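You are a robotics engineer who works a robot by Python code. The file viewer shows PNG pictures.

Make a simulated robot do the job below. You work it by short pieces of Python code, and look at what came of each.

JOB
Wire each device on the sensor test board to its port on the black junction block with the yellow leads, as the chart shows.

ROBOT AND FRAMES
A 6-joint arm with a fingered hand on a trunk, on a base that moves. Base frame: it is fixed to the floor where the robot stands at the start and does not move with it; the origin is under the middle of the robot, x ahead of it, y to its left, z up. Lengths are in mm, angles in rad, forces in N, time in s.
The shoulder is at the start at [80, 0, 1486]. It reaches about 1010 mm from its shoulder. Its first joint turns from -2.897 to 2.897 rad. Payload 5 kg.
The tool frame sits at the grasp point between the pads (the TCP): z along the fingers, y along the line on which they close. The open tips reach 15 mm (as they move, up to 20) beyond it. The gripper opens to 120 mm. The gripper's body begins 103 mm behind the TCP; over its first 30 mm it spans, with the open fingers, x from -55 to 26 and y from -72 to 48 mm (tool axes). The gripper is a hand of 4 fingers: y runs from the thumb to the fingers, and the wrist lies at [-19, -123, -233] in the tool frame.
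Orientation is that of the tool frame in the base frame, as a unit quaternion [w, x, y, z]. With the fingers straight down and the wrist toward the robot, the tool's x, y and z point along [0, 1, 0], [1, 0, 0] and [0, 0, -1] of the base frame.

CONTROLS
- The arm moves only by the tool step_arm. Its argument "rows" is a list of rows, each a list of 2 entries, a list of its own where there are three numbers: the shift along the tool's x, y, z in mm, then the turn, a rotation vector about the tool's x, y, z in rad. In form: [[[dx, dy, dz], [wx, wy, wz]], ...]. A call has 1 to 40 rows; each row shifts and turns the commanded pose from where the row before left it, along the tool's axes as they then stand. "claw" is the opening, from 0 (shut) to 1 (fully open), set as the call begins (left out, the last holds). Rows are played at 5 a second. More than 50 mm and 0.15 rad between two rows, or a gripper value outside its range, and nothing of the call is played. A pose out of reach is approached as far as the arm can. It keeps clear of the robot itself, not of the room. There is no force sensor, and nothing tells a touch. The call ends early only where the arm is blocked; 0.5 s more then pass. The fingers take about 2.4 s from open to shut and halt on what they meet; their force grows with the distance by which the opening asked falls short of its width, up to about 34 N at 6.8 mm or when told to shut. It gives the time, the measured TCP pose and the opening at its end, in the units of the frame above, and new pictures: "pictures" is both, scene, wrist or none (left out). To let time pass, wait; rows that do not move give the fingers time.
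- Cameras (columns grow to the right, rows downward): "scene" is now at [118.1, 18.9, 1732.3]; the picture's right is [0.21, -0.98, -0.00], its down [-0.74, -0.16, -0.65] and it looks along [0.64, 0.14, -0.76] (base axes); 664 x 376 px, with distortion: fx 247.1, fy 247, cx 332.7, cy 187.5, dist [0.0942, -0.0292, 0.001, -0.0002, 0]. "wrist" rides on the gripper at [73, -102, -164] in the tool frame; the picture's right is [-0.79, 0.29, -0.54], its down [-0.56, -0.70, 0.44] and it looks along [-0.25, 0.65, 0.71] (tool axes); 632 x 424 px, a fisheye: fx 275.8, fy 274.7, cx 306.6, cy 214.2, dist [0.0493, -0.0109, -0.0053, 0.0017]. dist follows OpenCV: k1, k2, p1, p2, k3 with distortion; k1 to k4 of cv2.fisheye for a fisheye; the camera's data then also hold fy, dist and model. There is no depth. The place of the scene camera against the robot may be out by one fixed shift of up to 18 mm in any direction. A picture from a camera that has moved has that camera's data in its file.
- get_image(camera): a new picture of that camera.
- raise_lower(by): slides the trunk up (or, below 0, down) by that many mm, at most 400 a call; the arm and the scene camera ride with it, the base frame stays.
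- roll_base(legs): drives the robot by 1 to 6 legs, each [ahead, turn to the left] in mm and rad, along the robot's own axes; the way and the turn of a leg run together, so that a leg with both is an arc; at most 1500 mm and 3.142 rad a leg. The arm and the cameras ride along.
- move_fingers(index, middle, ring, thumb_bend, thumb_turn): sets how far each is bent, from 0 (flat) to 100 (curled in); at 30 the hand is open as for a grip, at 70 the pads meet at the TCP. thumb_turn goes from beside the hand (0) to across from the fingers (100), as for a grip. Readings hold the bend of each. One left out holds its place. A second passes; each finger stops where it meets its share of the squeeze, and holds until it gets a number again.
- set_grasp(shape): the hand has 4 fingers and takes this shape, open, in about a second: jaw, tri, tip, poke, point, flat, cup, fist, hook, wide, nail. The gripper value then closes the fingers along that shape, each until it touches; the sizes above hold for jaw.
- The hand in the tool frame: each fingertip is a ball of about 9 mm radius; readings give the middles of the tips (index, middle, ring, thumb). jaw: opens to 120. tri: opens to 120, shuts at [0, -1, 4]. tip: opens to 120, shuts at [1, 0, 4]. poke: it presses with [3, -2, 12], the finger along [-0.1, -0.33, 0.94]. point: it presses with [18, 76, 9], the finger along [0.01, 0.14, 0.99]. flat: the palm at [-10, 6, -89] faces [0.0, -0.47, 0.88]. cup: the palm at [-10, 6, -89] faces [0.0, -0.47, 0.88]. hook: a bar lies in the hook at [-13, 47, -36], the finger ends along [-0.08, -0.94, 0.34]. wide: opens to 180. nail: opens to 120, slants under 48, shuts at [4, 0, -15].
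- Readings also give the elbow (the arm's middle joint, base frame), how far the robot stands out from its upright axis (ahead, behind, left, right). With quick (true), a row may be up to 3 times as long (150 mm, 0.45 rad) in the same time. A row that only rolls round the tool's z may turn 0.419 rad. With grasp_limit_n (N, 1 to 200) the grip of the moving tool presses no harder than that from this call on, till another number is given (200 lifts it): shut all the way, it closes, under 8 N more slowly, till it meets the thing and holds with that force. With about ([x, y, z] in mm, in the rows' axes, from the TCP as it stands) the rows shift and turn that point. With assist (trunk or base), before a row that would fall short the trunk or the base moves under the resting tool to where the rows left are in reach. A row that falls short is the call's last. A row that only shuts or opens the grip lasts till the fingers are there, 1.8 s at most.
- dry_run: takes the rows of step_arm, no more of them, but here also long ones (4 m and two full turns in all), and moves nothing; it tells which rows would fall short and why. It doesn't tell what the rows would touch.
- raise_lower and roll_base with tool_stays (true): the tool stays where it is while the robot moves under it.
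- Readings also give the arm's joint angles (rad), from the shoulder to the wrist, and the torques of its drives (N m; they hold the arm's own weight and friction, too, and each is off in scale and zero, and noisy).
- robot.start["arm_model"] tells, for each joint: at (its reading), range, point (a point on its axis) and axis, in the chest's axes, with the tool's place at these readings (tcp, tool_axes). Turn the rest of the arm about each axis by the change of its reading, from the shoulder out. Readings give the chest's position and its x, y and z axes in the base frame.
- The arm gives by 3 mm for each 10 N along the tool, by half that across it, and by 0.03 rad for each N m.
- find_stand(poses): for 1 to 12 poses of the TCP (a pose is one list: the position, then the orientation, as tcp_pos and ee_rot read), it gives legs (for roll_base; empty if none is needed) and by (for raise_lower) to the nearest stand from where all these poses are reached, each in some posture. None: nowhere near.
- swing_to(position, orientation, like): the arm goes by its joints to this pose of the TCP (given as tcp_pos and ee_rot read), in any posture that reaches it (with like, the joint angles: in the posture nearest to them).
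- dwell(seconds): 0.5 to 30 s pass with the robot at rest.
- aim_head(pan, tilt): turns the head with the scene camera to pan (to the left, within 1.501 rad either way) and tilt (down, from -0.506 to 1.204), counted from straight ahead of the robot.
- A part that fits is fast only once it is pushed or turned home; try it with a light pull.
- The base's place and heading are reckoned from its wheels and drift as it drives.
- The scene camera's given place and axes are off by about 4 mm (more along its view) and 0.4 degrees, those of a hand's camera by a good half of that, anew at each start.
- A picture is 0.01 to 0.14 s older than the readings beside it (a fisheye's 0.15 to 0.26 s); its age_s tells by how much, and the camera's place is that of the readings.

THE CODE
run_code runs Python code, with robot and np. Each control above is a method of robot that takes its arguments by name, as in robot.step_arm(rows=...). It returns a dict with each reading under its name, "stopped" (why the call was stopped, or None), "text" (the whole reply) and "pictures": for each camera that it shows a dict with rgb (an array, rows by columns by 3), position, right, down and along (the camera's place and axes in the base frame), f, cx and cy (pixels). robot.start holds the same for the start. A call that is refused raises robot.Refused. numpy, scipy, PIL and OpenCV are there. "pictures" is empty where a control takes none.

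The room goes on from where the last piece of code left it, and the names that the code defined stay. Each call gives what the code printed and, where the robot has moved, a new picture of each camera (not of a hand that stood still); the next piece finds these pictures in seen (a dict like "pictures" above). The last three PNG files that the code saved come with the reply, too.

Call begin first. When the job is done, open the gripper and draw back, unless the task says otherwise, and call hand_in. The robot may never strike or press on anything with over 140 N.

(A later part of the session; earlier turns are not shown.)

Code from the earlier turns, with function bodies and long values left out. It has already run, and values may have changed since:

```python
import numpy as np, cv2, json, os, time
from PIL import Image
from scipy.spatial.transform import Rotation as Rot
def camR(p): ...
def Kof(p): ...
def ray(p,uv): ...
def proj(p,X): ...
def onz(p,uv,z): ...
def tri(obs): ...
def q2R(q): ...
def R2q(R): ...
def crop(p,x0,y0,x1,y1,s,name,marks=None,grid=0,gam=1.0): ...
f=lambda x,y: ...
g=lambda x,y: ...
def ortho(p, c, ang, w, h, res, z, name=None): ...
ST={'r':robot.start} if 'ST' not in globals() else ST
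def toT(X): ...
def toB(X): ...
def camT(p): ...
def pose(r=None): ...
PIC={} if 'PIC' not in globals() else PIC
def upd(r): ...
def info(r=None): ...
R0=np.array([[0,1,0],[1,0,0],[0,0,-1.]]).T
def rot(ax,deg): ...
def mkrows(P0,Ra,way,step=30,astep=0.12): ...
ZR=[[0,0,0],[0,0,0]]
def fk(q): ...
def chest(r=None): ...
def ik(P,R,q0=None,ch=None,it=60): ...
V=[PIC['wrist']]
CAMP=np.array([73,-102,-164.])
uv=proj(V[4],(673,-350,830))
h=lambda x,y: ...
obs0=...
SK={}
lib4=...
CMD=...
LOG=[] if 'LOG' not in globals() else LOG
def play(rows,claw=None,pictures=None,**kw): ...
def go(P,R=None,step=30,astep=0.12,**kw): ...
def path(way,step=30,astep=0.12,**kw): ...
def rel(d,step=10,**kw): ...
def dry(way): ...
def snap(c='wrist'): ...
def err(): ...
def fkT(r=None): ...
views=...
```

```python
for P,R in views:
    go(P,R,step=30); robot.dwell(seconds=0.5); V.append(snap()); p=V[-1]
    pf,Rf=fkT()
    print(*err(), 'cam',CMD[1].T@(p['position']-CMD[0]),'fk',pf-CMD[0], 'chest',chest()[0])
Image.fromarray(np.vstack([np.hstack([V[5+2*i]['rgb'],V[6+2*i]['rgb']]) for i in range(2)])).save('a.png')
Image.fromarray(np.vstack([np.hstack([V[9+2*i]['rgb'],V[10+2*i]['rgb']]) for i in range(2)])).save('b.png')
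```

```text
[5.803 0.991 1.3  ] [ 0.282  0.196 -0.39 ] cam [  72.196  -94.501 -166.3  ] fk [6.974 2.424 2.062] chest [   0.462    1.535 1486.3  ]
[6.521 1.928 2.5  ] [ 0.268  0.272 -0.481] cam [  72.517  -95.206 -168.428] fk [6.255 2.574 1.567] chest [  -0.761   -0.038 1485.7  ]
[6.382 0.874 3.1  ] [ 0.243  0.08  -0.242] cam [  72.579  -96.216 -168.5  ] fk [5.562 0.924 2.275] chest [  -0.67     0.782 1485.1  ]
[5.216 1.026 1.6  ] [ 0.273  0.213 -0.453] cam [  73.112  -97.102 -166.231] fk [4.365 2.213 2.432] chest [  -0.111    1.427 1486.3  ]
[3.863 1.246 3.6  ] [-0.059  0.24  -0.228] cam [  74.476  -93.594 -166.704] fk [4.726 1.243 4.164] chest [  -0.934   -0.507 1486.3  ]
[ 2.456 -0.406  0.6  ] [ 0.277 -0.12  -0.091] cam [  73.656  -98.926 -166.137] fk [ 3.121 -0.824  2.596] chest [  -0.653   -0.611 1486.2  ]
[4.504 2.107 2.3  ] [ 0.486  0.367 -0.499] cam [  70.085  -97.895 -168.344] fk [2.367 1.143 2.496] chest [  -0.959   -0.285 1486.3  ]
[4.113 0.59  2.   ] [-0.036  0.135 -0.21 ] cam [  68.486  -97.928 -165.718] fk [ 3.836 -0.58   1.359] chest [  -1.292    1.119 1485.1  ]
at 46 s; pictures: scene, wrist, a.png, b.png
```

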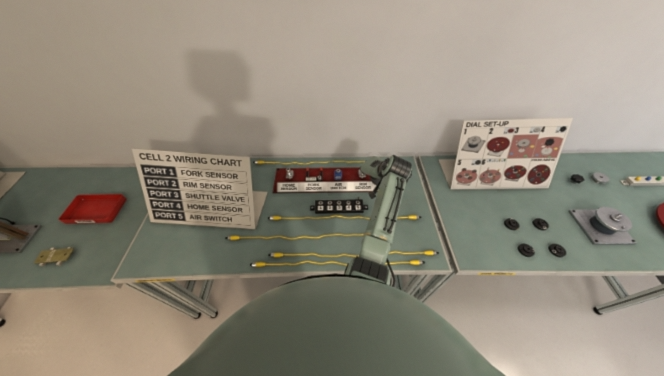

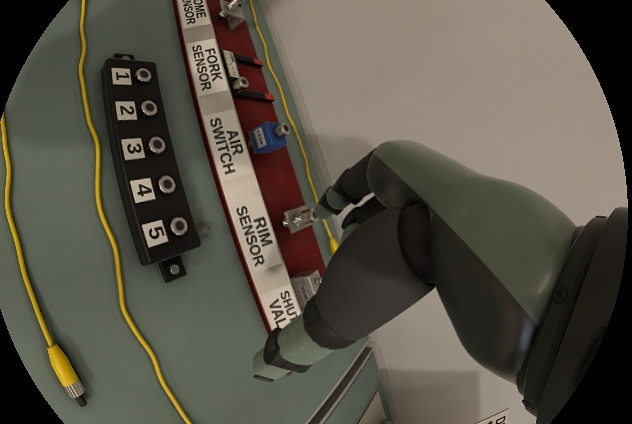

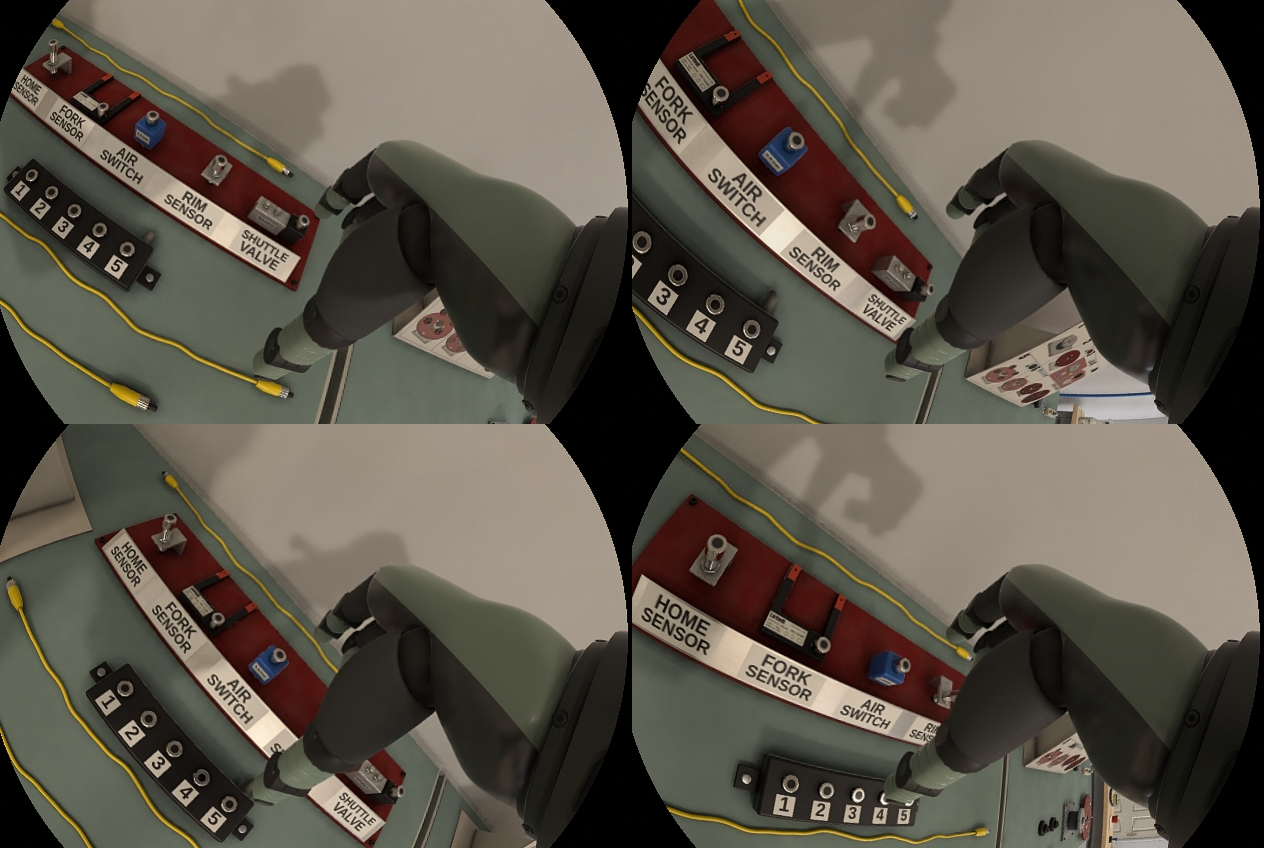

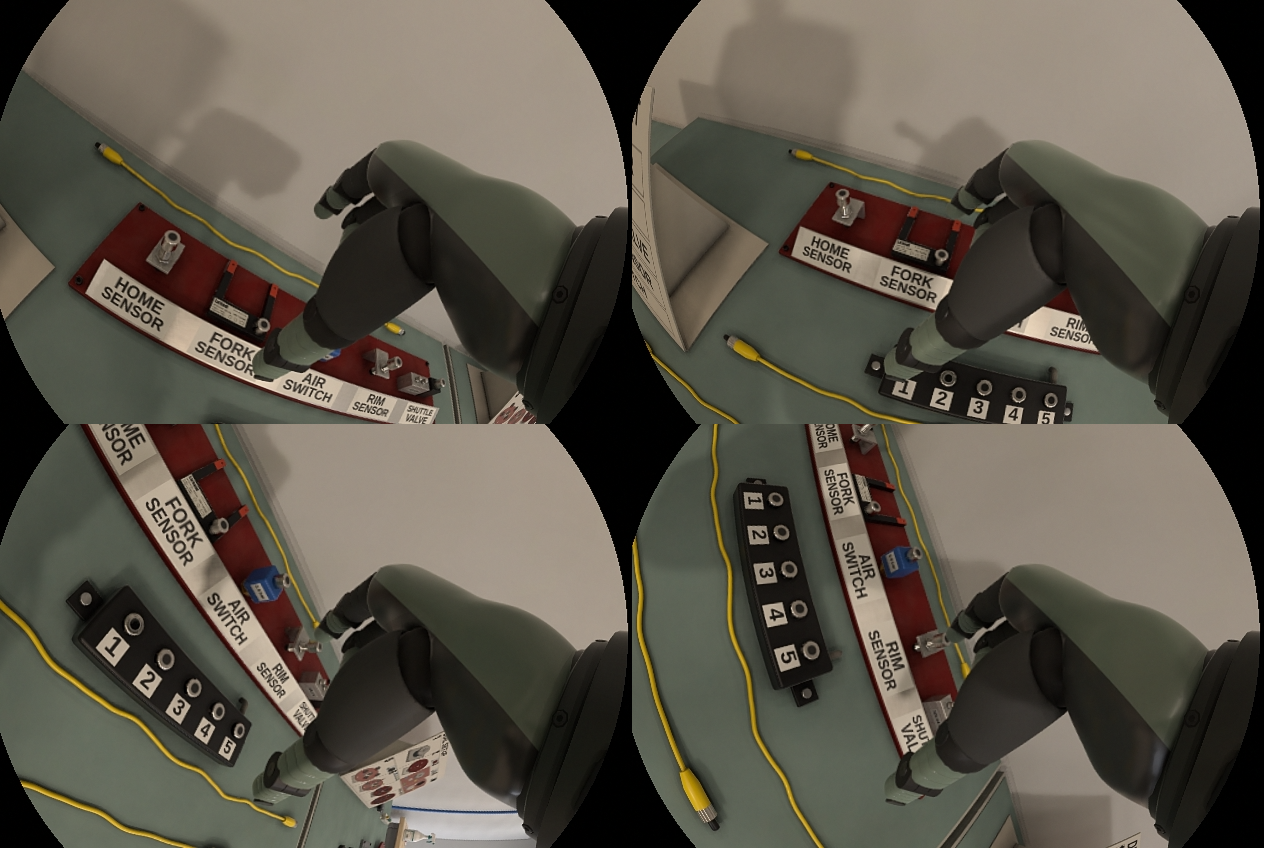

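```python
lib5 = r'''
from scipy.optimize import least_squares, minimize
from scipy import ndimage as ndi
def gray(p):
    if 'g' not in p: p['g']=cv2.cvtColor(p['rgb'],cv2.COLOR_RGB2GRAY).astype(np.float32)
    return p['g']
def patch(p,X,half=14,res=0.2,col=False):
    u=np.arange(-half,half+1e-6,res); U,Vv=np.meshgrid(u,u)
    G=np.stack([X[0]-Vv,X[1]-U,np.full_like(U,X[2])],-1)
    uv=proj(p,G.reshape(-1,3)).reshape(U.shape+(2,)).astype(np.float32)
    return cv2.remap(p['rgb'] if col else gray(p),uv[...,0],uv[...,1],cv2.INTER_CUBIC),G
def findhole(p,X,search=7,rh=4.1,ro=6.0):
    res=0.2; half=search+8
    im,G=patch(p,X,half,res)
    im=np.log(np.clip(im,10,150)+10)
    u=np.arange(-7,7.01,res); rr=np.hypot(*np.meshgrid(u,u))
    k1=((rr>rh+0.3)&(rr<ro)).astype(np.float32); k0=((rr<rh-0.3)).astype(np.float32)
    k=k1/k1.sum()-k0/k0.sum()
    f=cv2.filter2D(im,-1,k)
    m=np.hypot(G[...,0]-X[0],G[...,1]-X[1])<search
    f[~m]=-9; i=np.unravel_index(f.argmax(),f.shape)
    return proj(p,G[i]),float(f[i]),G[i]
'''
open('lib5.py','w').write(lib5); exec(lib5)
SK['p1']=np.array([711,53,850.5]);SK['p2']=np.array([712,13,850.5])
names=list(SK)
def detect_all(V,SK,search=7,fn='a.png'):
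    OB=[];rows=[]
    for i,p in enumerate(V):
        row=[]
        for k in names:
            uv=proj(p,SK[k]); t=np.zeros((101,101,3),np.uint8)
            if 5<uv[0]<627 and 5<uv[1]<419:
                uv,sc,G=findhole(p,SK[k],search)
                t=patch(p,G,10,0.2,True)[0].copy(); cv2.circle(t,(50,50),21,(0,255,0),1)
                cv2.putText(t,'%d %s %.2f'%(i,k[:3],sc),(1,10),0,.35,(255,255,0),1)
                OB.append((i,k,uv,sc))
            row.append(t)
        rows.append(np.hstack(row))
    Image.fromarray(np.vstack(rows)).save(fn); return OB
OB=detect_all(V,SK)
```

```text
at 46 s; pictures: a.png
```

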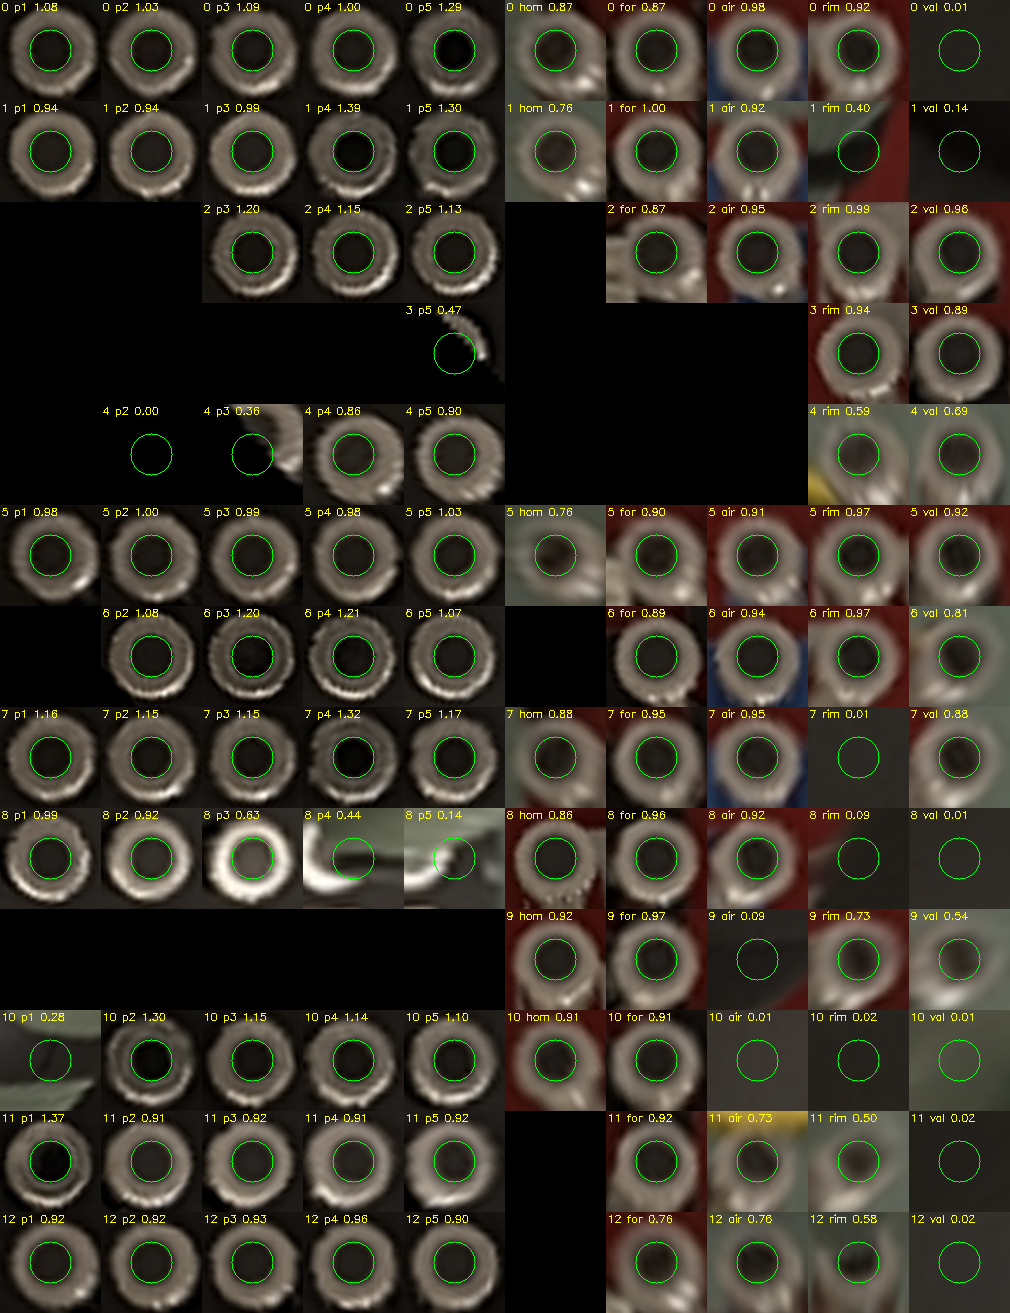

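```python
OB=[o for o in OB if o[3]>0.6]
def moved(p,t,w):
    q=dict(p); C=camR(p); q['position']=p['position']+C@t; C=C@Rot.from_rotvec(w).as_matrix()
    q['right'],q['down'],q['along']=C.T; return q
def ba(V,OB,SK,sp=0.8,sr=0.1,pix=0.15):
    n=len(V); x0=np.r_[np.concatenate([SK[k] for k in names]),np.zeros(6+6*n)]
    byv=[[o for o in OB if o[0]==i] for i in range(n)]
    def res(x):
        X=dict(zip(names,x[:30].reshape(-1,3))); he=x[30:36]; pv=x[36:].reshape(-1,6); out=[]
        for i in range(n):
            if not byv[i]: continue
            q=moved(V[i],he[:3]+pv[i,:3],np.radians(he[3:]+pv[i,3:]))
            out.append(((proj(q,[X[o[1]] for o in byv[i]])-np.array([o[2] for o in byv[i]]))/pix).ravel())
        out+= [(pv[:,:3]/sp).ravel(),(pv[:,3:]/sr).ravel(),he[:3]/2.5,he[3:]/0.3]
        return np.concatenate(out)
    s=least_squares(res,x0,loss='soft_l1',f_scale=2); x=s.x
    cov=np.linalg.inv(s.jac.T@s.jac); sd=np.sqrt(np.diag(cov))
    print('rms px',np.sqrt(np.mean(s.fun[:2*len(OB)]**2))*pix,'he',x[30:36],sd[30:36])
    return dict(zip(names,x[:30].reshape(-1,3))),x[30:36],x[36:].reshape(-1,6),sd
SK2,HE,PV,sd=ba(V,OB,SK)
for i,k in enumerate(names): print(k,SK2[k],sd[3*i:3*i+3])
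for i in range(len(V)):
    C=camR(V[i]); s_=''
    if 'cmd' in V[i]:
        Pc,Rc=V[i]['cmd']; s_=(V[i]['position']+C@PV[i,:3]-Rc@CAMP-Pc)
    print(i,C@PV[i,:3],C@PV[i,3:],s_)
```

```text
rms px 0.05363031104086132 he [ 0.881 -0.694  1.179 -0.126  0.034 -0.081] [0.898 0.978 1.085 0.091 0.096 0.093]
p1 [711.689  52.215 851.584] [1.157 0.862 1.019]
p2 [712.637  12.127 851.683] [1.142 0.839 1.008]
p3 [713.582 -27.964 851.419] [1.129 0.822 1.004]
p4 [714.478 -68.05  851.56 ] [1.119 0.809 1.006]
p5 [ 715.301 -108.178  851.641] [1.113 0.801 1.008]
home [860.821 201.977 901.538] [1.308 1.005 1.17 ]
fork [856.191  62.667 854.277] [1.199 0.882 1.06 ]
air [866.163 -24.358 890.514] [1.164 0.83  1.022]
rim [ 868.559 -137.579  891.825] [1.16  0.813 1.044]
valve [ 872.046 -278.426  882.478] [1.2   0.864 1.148]
0 [ 1.596  0.908 -1.792] [-0.016  0.049  0.045] 
1 [-1.127 -0.015  0.325] [0.023 0.032 0.013] 
2 [-0.392 -0.256  1.144] [ 0.015 -0.001 -0.034] 
3 [ 0.024 -0.454  0.175] [ 0.004 -0.002 -0.094] 
4 [-0.187  0.856 -0.355] [-0.003  0.005  0.075] 
5 [-0.385 -0.513  1.132] [ 0.004 -0.023 -0.029] [ 7.114 -1.317  3.432]
6 [ 1.067 -0.579 -0.617] [-0.006 -0.052  0.013] [7.861 0.855 3.6  ]
7 [ 0.535 -1.218 -0.829] [-0.033  0.019 -0.014] [6.114 0.365 3.671]
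8 [0.23  0.036 1.623] [-0.056 -0.008  0.051] [ 5.186 -0.394  3.681]
9 [-0.192 -0.112 -0.199] [-0.006  0.032 -0.006] [7.228 1.364 4.589]
10 [-0.263  0.572 -0.468] [0.079 0.047 0.051] [2.811 0.263 1.746]
11 [ 0.129 -0.181 -0.206] [-0.017 -0.047  0.043] [ 4.234 -0.077  5.024]
12 [-0.62   0.709 -0.441] [ 0.007 -0.02  -0.014] [4.811 0.051 2.717]
at 46 s; pictures: none, as the robot has not moved
```

```python
SK=SK2
import pickle
pickle.dump((SK,HE),open('map.pkl','wb'))
go((600,-100,1100),R0,step=40)
for c in [0.4,0.25,0.125,0.0]:
    r=play([ZR],claw=c); print(c,r['opening'],r['bend'],r['fingertips'])
    p=snap(); 
    if c==0.125: crop(p,220,130,480,380,4,'a.png',marks=[proj(p,p['tcp']+p['R']@np.array(t)) for t in r['fingertips']],gam=0.7)
for P,R in [((520,0,1450),rot('x',90)@R0),((520,0,1450),rot('x',-90)@R0),((520,50,1400),rot('z',90)@rot('x',-90)@R0),((520,50,1400),rot('z',90)@rot('x',90)@R0),((600,0,1400),rot('z',45)@rot('x',-90)@R0),((600,0,1400),rot('z',-45)@rot('x',90)@R0)]:
    print(ik(P,R)[:2])
```

```text
0.4 45.8 [56.0, 93.0, 95.0, 55.0, 100.0] [[0.5, 29.2, 4.1], [-11.1, -5.3, -55.5], [-32.5, -8.0, -66.3], [-0.4, -31.6, 3.4]]
0.25 29.5 [59.0, 93.0, 95.0, 60.0, 100.0] [[0.9, 24.4, 5.5], [-10.9, -4.7, -54.7], [-33.1, -8.0, -65.3], [0.6, -25.4, 3.5]]
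0.125 13.6 [64.0, 93.0, 95.0, 65.0, 100.0] [[1.6, 15.3, 5.1], [-10.5, -4.0, -55.8], [-32.0, -7.6, -65.5], [-0.3, -17.8, 3.6]]
0.0 0.0 [70.0, 94.0, 96.0, 70.0, 100.0] [[4.5, 6.0, 5.6], [-11.0, -3.7, -58.0], [-32.1, -7.5, -68.4], [0.0, -6.5, 2.9]]
(array([ 0.628,  0.461,  0.   ,  2.249,  1.557, -1.564,  1.139]), 4.501399118297254e-05)
(array([-0.637,  0.557,  0.   ,  2.256, -1.561, -1.568, -1.241]), 2.5937261172161514e-06)
(array([ 0.331,  0.161,  0.   ,  2.566,  0.99 , -1.453, -1.748]), 0.3485910086243117)
(array([ 0.144,  1.036,  0.   ,  0.835,  2.066, -2.007,  0.572]), 0.7397207706021074)
(array([-0.288,  0.274,  0.   ,  2.566, -0.441, -1.312, -1.45 ]), 0.030913718956300722)
(array([ 0.276,  0.154,  0.   ,  2.551,  0.455, -1.173,  1.384]), 1.3879936675654935e-05)
at 56 s; pictures: scene, wrist, a.png
```

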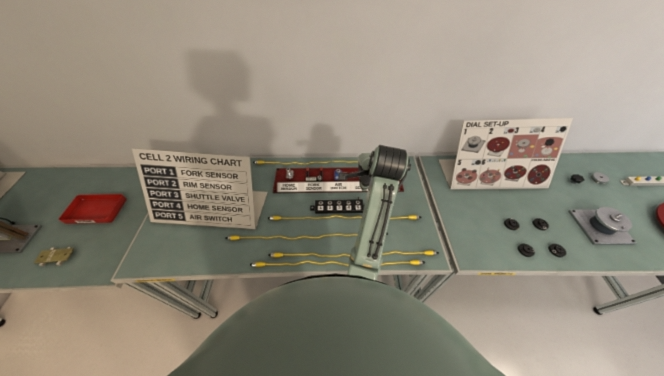

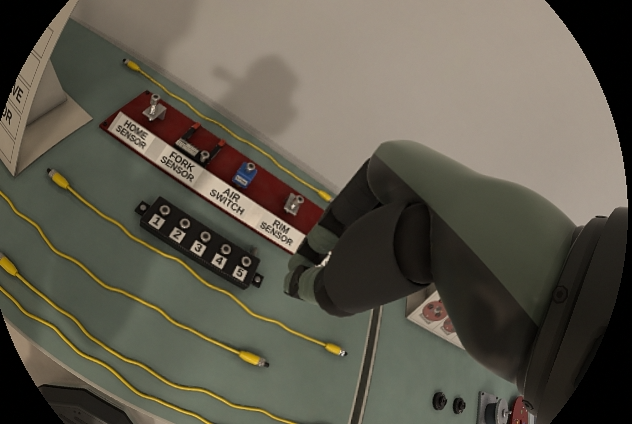

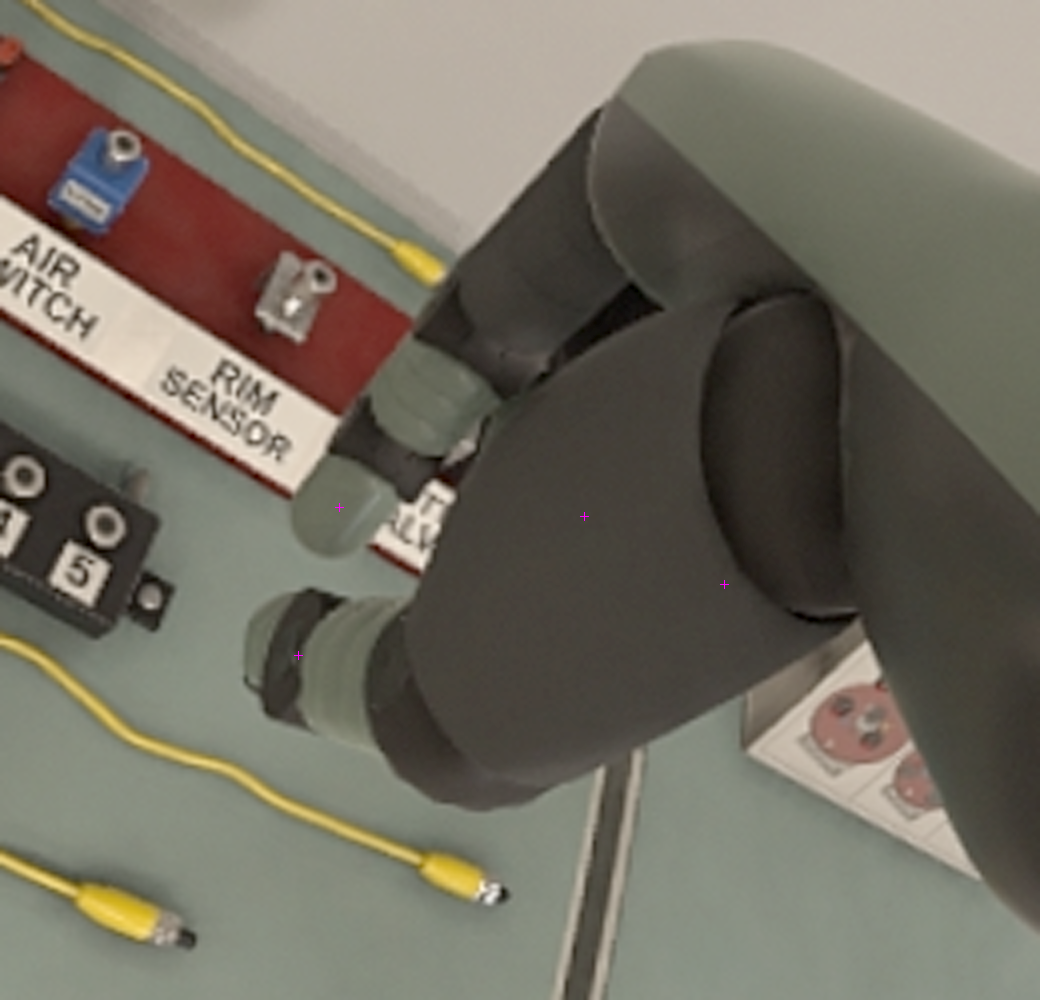

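```python
play([ZR],claw=0.125)
w=[((600,-50,1250),R0),((580,60,1480),rot('x',90)@R0)]
print(dry(w)); path(w,step=35)
upd(robot.aim_head(pan=0,tilt=0.55)); p=snap('scene'); r=ST['r']
uv=proj(p,p['tcp']);print(uv)
crop(p,uv[0]-50,uv[1]-80,uv[0]+170,uv[1]+100,5,'a.png',marks=[proj(p,p['tcp']+p['R']@np.array(t)) for t in r['fingertips']+[CAMP]],gam=0.7)
go((580,60,1480),rot('x',0)@R0) if False else None
info()
```

```text
would fall short: row 1, 2, 3 (row 1: joint 5 at its end (1 is at the shoulder); short by 67.0 mm and 0.0 rad; another posture of the arm reaches the last pose; with assist the robot looks for a place from which the rows are in reach)
fingertips at the last pose, as now bent (base frame): [[813.0, 122.0, 1486.0], [814.0, 59.0, 1473.0], [814.0, 47.0, 1452.0], [781.0, 110.0, 1484.0]]
!!! off by [  27.345 -131.996 -292.2  ] time_s: 57.8
tcp_pos: [863.5, -3.4, 1187.8]
ee_rot: [0.0, 0.573, 0.82, 0.001]
opening: 14.8
shape: tip
bend: [64.0, 93.0, 95.0, 66.0, 100.0]
fingertips: [[1.7, 16.8, 4.2], [-11.4, -3.7, -55.3], [-31.7, -8.3, -65.6], [0.0, -17.3, 4.2]]
joint angles: [0.218, 0.471, 0.0, 2.178, 0.145, -2.011, -0.112]
j
Traceback (most recent call last):
  File "code14", line 4, in <module>
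    print(dry(w)); path(w,step=35)
                   ~~~~^^^^^^^^^^^
RuntimeError: move fell short
at 58 s; pictures: scene, wrist
```

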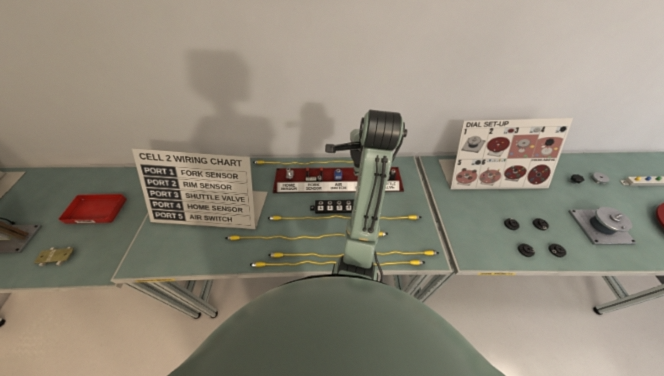

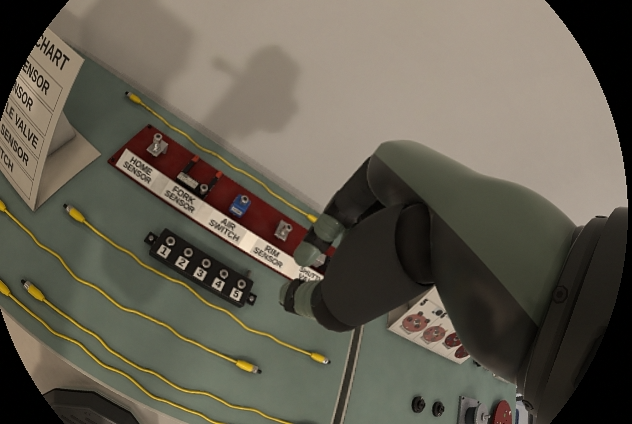

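```python
lib6 = r'''
def sync():
    P,R=pose(); CMD[0]=P; CMD[1]=R
def okway(way):
    t=dry(way); ok=t.startswith('every row')
    if not ok: print('DRY:',t[:400])
    return ok
def path(way,step=30,astep=0.12,check=True,**kw):
    if check and not okway(way): raise RuntimeError('not in reach')
    return play(mkrows(CMD[0],CMD[1],way,step,astep),**kw)
def go(P,R=None,step=30,astep=0.12,**kw):
    return path([(P,R)],step,astep,**kw)
def rel(d,step=10,**kw):
    return go(CMD[0]+np.array(d,float),None,step,check=np.linalg.norm(d)>20,**kw)
'''
open('lib6.py','w').write(lib6); exec(lib6)
sync(); play([ZR]); print(err())
w=[((620,0,1150),rot('x',45)@R0),((620,60,1300),rot('x',90)@R0),((580,60,1480),rot('x',90)@R0)]
path(w,step=35); print(err())
upd(robot.aim_head(pan=0,tilt=0.55)); p=snap('scene'); r=ST['r']
uv=proj(p,p['tcp']);print(uv)
crop(p,uv[0]-50,uv[1]-80,uv[0]+170,uv[1]+100,5,'a.png',marks=[proj(p,p['tcp']+p['R']@np.array(t)) for t in r['fingertips']+[CAMP]],gam=0.7)
info()
```

```text
(array([-0.139, -0.375, -0.1  ]), array([0.094, 0.065, 0.   ]))
(array([ 1.054, -0.669,  2.2  ]), array([-0.026,  0.179,  0.121]))
[303.952 191.042]
t 63.7 P [ 581.321   59.765 1481.8  ] x [ 0.003 -0.002  1.   ] y [ 1.     0.002 -0.003] z [-0.002  1.     0.002] open 14.8 bend [64.0, 93.0, 95.0, 66.0, 100.0] q [0.428, 0.565, 0.0, 2.183, 1.372, -1.491, 1.19] chest z 1485.4
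at 64 s; pictures: scene, wrist, a.png
```

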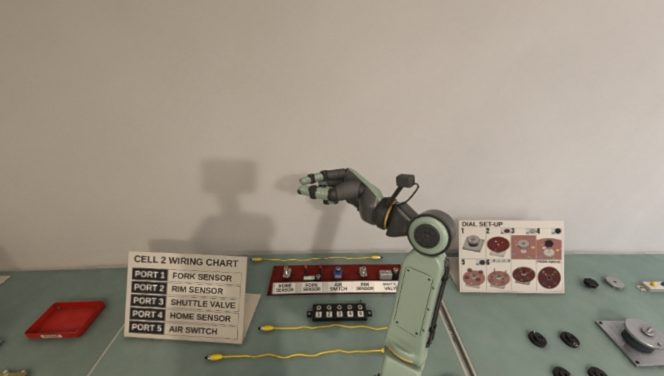

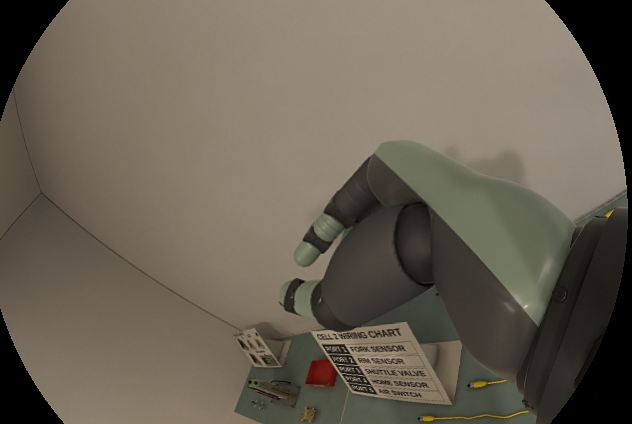

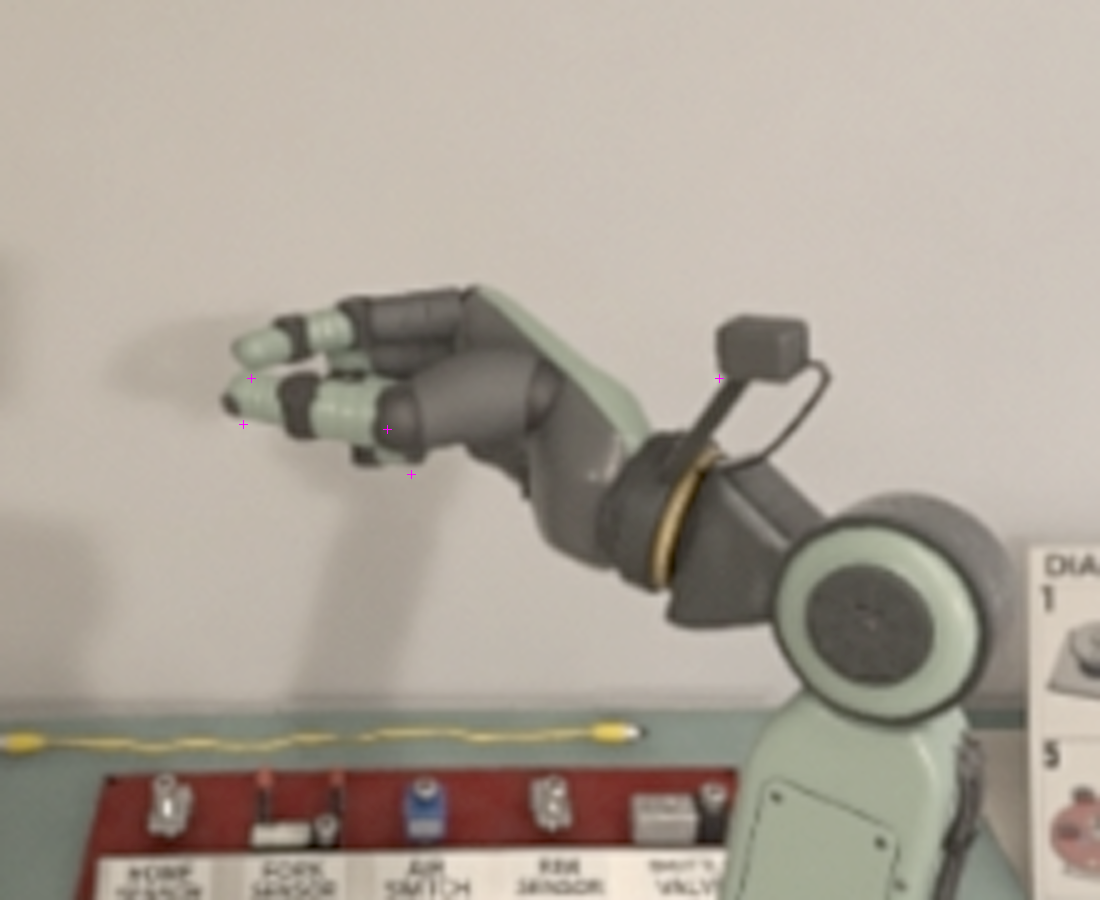

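```python
WR=np.array([-19,-123,-233.]); RAX=np.array([0,0.6019,0.7986])
P0,Rs=CMD[0].copy(),CMD[1].copy()
def rolled(a):
    R=Rs@rot(RAX,a); return (P0+Rs@WR-R@WR,R)
ims=[]
for seq in [[-15,-30,-45],[-65,-85,-105,-125,-140],[-120,-90,-60,-30,0,20,45]]:
    path([rolled(a) for a in seq],astep=0.14); p=snap('scene'); r=ST['r']; info()
    uv=proj(p,p['tcp']); print('view dir in tool',p['R'].T@(p['tcp']-p['position'])/np.linalg.norm(p['tcp']-p['position']))
    ims.append(crop(p,270,120,420,250,4,None,marks=[proj(p,p['tcp']+p['R']@np.array(t)) for t in r['fingertips']+[CAMP]],gam=0.7))
Image.fromarray(np.hstack(ims)).save('a.png')
```

```text
t 65.2 P [ 577.987   59.401 1446.2  ] x [-0.567  0.424  0.707] y [0.812 0.139 0.567] z [ 0.142  0.895 -0.423] open 14.8 bend [64.0, 93.0, 95.0, 66.0, 100.0] q [0.431, 0.56, 0.0, 2.19, 1.375, -1.485, 0.4] chest z 1485.4
view dir in tool [-0.821  0.343  0.457]
t 68.5 P [ 628.117   21.727 1419.7  ] x [-0.512  0.388 -0.766] y [-0.129  0.847  0.516] z [ 0.849  0.363 -0.384] open 14.8 bend [64.0, 93.0, 95.0, 66.0, 100.0] q [0.429, 0.56, 0.0, 2.19, 1.374, -1.487, -1.255] chest z 1485.5
view dir in tool [ 0.032 -0.369  0.929]
t 74.1 P [ 599.29    43.505 1504.5  ] x [ 0.568 -0.43   0.702] y [ 0.811  0.144 -0.568] z [0.143 0.891 0.43 ] open 14.8 bend [64.0, 93.0, 95.0, 66.0, 100.0] q [0.431, 0.559, 0.0, 2.194, 1.374, -1.489, 1.983] chest z 1485.5
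view dir in tool [ 0.118  0.993 -0.011]
at 74 s; pictures: scene, wrist, a.png
```

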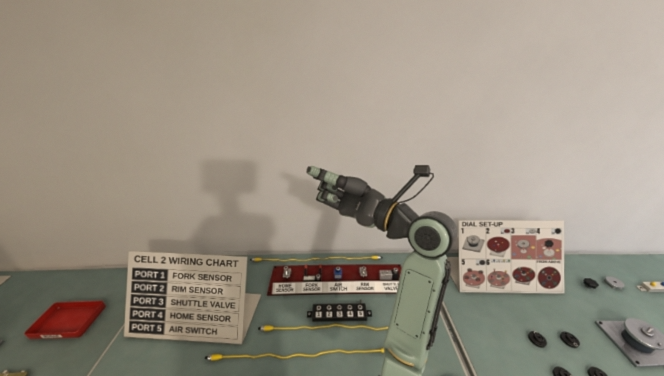

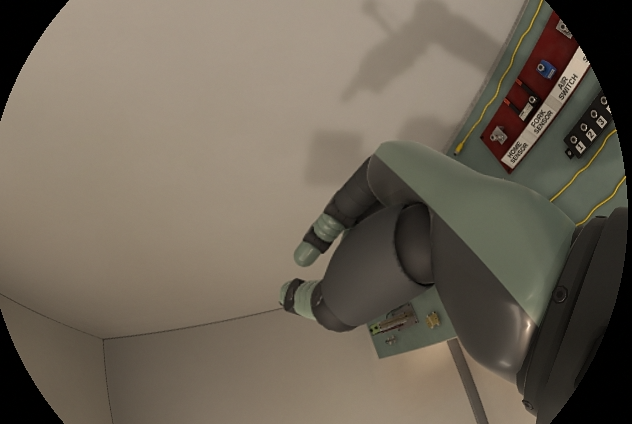

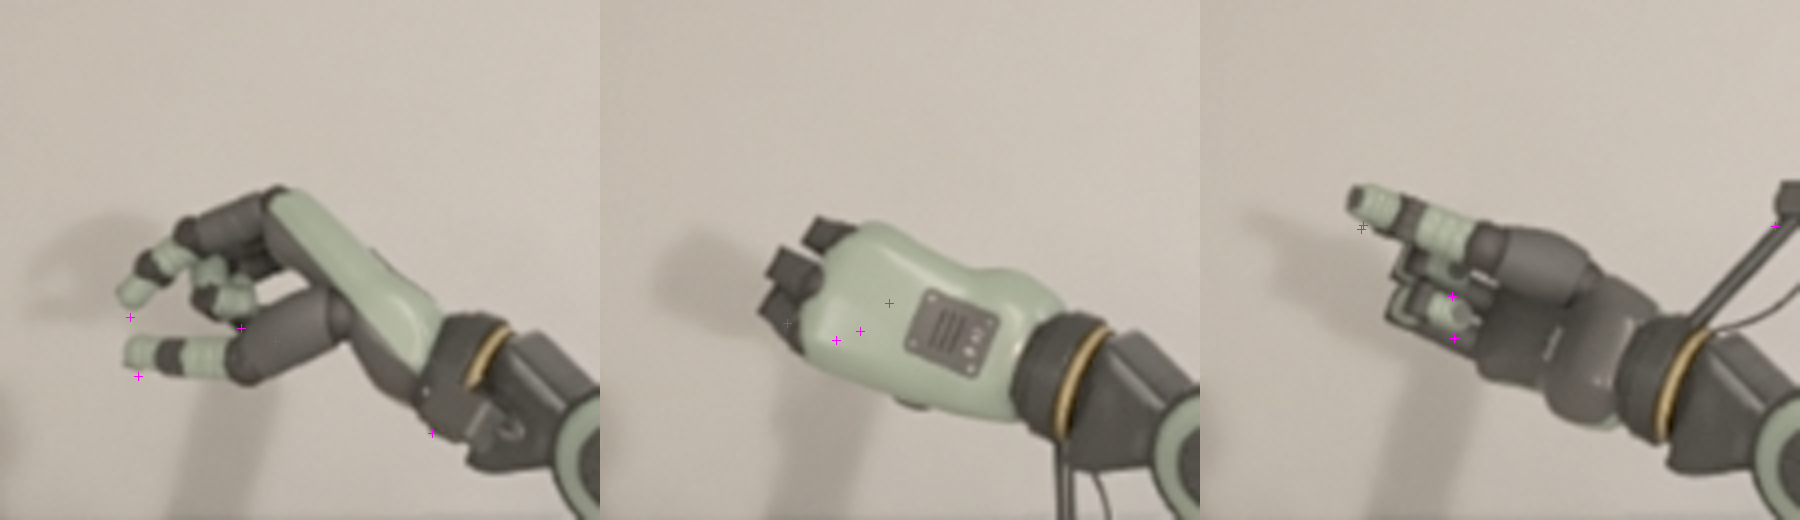

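```python
def Rpick(az,th=55):
    # az: heading of the plug's tip (deg, 0 = away from the robot, 90 = left)
    a=np.array([np.cos(np.radians(az)),np.sin(np.radians(az)),0]); up=np.array([0,0,1.]); t=np.radians(th)
    x=np.sin(t)*a+np.cos(t)*up; z=np.cos(t)*a-np.sin(t)*up
    return np.array([x,np.cross(z,x),z]).T
def Rins(az,th=55):
    # the pick pose pitched down by 90 deg about the pinch line
    R=Rpick(az,th); return rot(R[:,1],-90)@R
print(Rins(90)@np.array([np.sin(np.radians(55)),0,np.cos(np.radians(55))]))
path([rolled(20),rolled(0),((620,60,1300),rot('x',90)@R0),((620,100,1100),rot('x',45)@R0),((660,170,960),Rpick(90))],step=35)
upd(robot.aim_head(pan=0,tilt=0.9))
play([ZR],claw=0.33)
PV_=[snap()]
go((674,225,890),Rpick(90)); PV_.append(snap()); info()
crop(PV_[0],0,0,632,424,2,'a.png'); crop(PV_[1],0,0,632,424,2,'b.png')
```

```text
[-0.  0. -1.]
t 83.0 P [671.348 224.654 890.1  ] x [0.005 0.814 0.58 ] y [ 1.    -0.    -0.008] z [-0.006  0.58  -0.814] open 38.8 bend [56.0, 93.0, 95.0, 57.0, 100.0] q [-0.161, 0.241, 0.0, 1.354, 0.497, -0.869, 0.192] chest z 1485.5
at 83 s; pictures: scene, wrist, a.png, b.png
```

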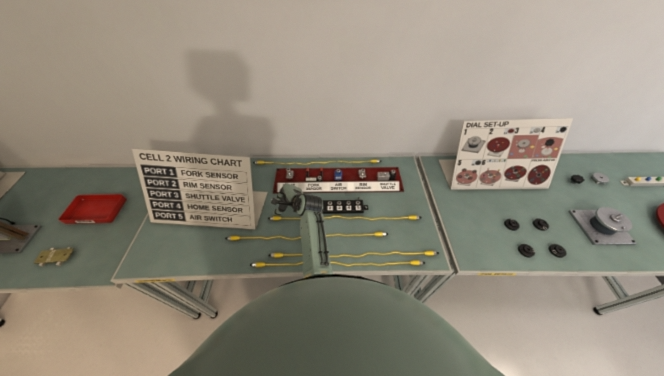

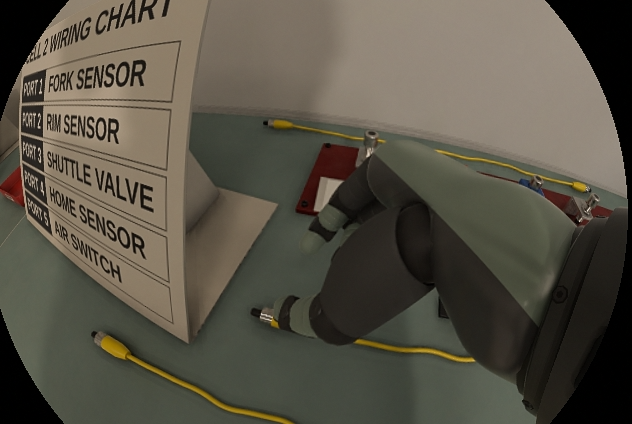

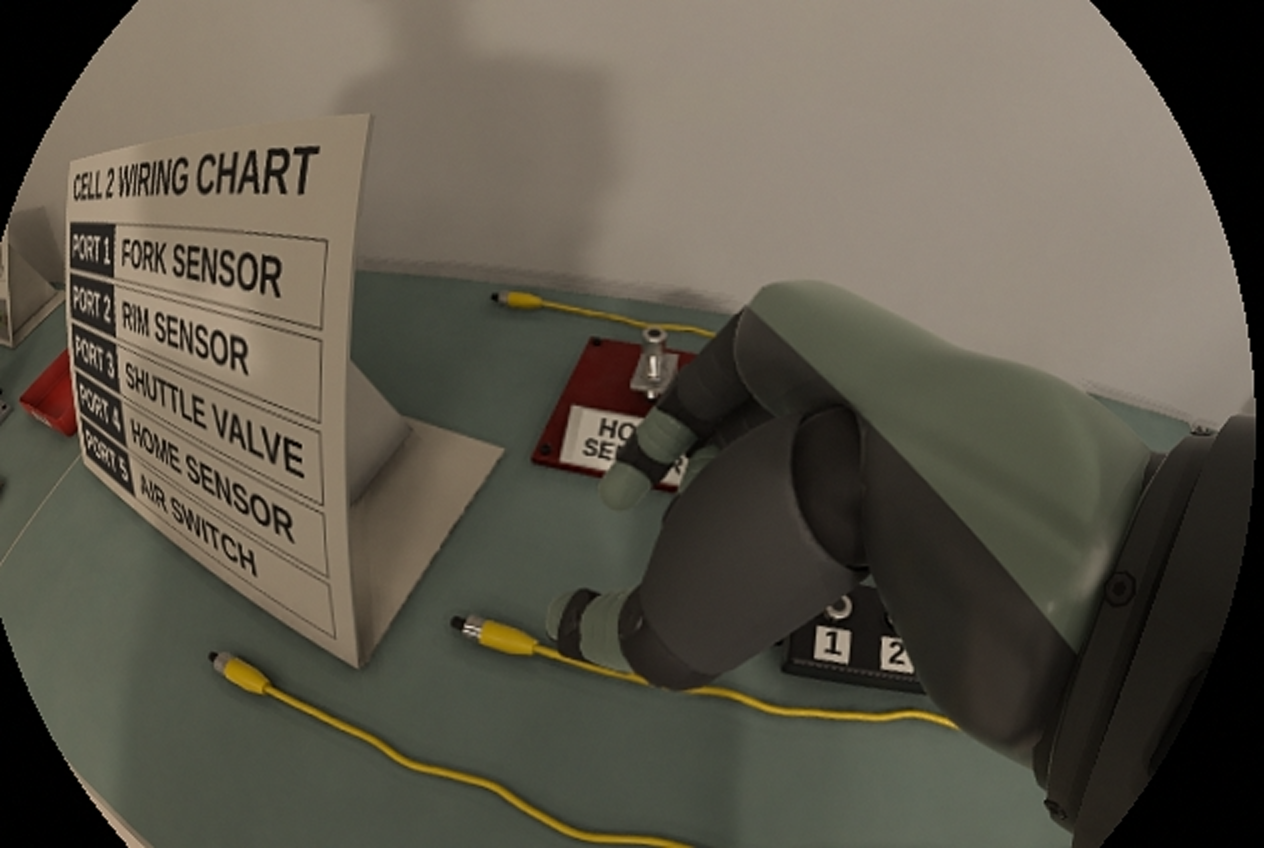

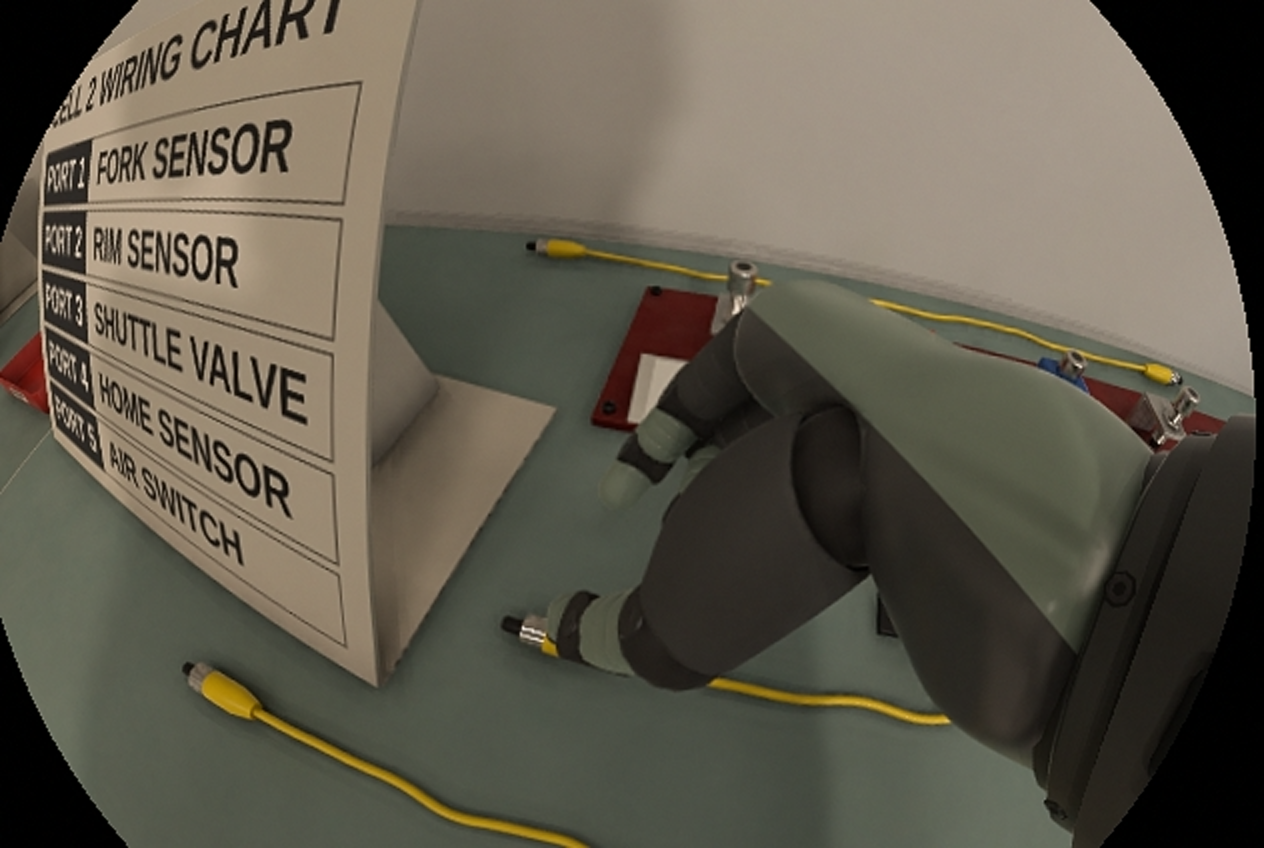

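```python
lib7 = r'''
def moved(p,t,w):
    q=dict(p); C=camR(p); q['position']=p['position']+C@t; C=C@Rot.from_rotvec(w).as_matrix()
    q['right'],q['down'],q['along']=C.T; return q
def cal(p): return moved(p,HE[:3],np.radians(HE[3:]))
def unit(v): v=np.array(v,float); return v/np.linalg.norm(v)
def rect(p,T,a,s0=-10,s1=70,hw=16,res=0.1):
    # plane through the axis (tip T, direction a to the tip), facing the camera; s runs back from the tip
    n=unit(np.cross(a,T-25*a-p['position']))
    s=np.arange(s0,s1,res);w=np.arange(-hw,hw,res); Sg,Wg=np.meshgrid(s,w)
    G=T-Sg[...,None]*a+Wg[...,None]*n
    uv=proj(p,G.reshape(-1,3)).reshape(Sg.shape+(2,)).astype(np.float32)
    im=cv2.remap(p['rgb'],uv[...,0],uv[...,1],cv2.INTER_CUBIC)
    im=(255*(im/255.)**0.75).astype(np.uint8)
    for x in range(0,int(s1),5):
        X=int((x-s0)/res); cv2.line(im,(X,0),(X,10),(0,255,255),1); cv2.putText(im,str(x),(X-8,22),0,.4,(0,255,255),1)
    for y in range(-10,11,5):
        Y=int((y+hw)/res); cv2.line(im,(0,Y),(10,Y),(0,255,255),1); cv2.putText(im,str(y),(12,Y+4),0,.4,(0,255,255),1)
    return im
'''
open('lib7.py','w').write(lib7); exec(lib7)
Vc=[moved(V[i],HE[:3]+PV[i,:3],np.radians(HE[3:]+PV[i,3:])) for i in range(len(V))]
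A0,A1=cal(PV_[0]),cal(PV_[1])
print('chart corner',tri([(A0,h(361,668)),(A1,h(379,687)),(Vc[10],(686-632,351))]))
print('chart foot',tri([(A0,h(504,449)),(A1,h(556,407)),(Vc[10],(768-632,244)),(Vc[9],(54,267)),(Vc[7],(92,531-424))]))
print('chart top',tri([(A0,h(371,114)),(PIC['scene'],(246,157))]))
T,e=tri([(A0,h(452,621)),(A1,h(503,623)),(Vc[10],(726-632,338)),(Vc[7],(9,577-424))]);print(T,e)
B,e=tri([(A0,h(534,647)),(Vc[10],(758-632,357)),(Vc[7],(19,608-424))]);print(B,e)
a=unit(T-B)
Image.fromarray(np.vstack([rect(p,T,a) for p in [A0,Vc[10],Vc[7]]])).save('a.png')
for p,uv in [(A1,h(400,226)),(A1,h(600,238)),(A1,h(1100,350)),(Vc[3],h(590,380))]: print('wall',onz(p,uv,821))
```

```text
chart corner (array([601.036, 312.648, 827.297]), [0.31, 0.68, 0.37])
chart foot (array([789.328, 296.219, 826.684]), [0.81, 1.52, 0.66, 1.05, 1.9])
chart top (array([ 768.448,  314.684, 1083.748]), [1.83, 0.47])
[649.388 268.893 830.965] [0.7, 1.22, 2.14, 0.48]
[650.044 215.092 832.527] [0.32, 0.52, 0.71]
wall [1010.094  565.471  821.   ]
wall [1021.067  343.124  821.   ]
wall [1013.087 -152.767  821.   ]
wall [1030.932 -415.818  821.   ]
at 83 s; pictures: a.png
```

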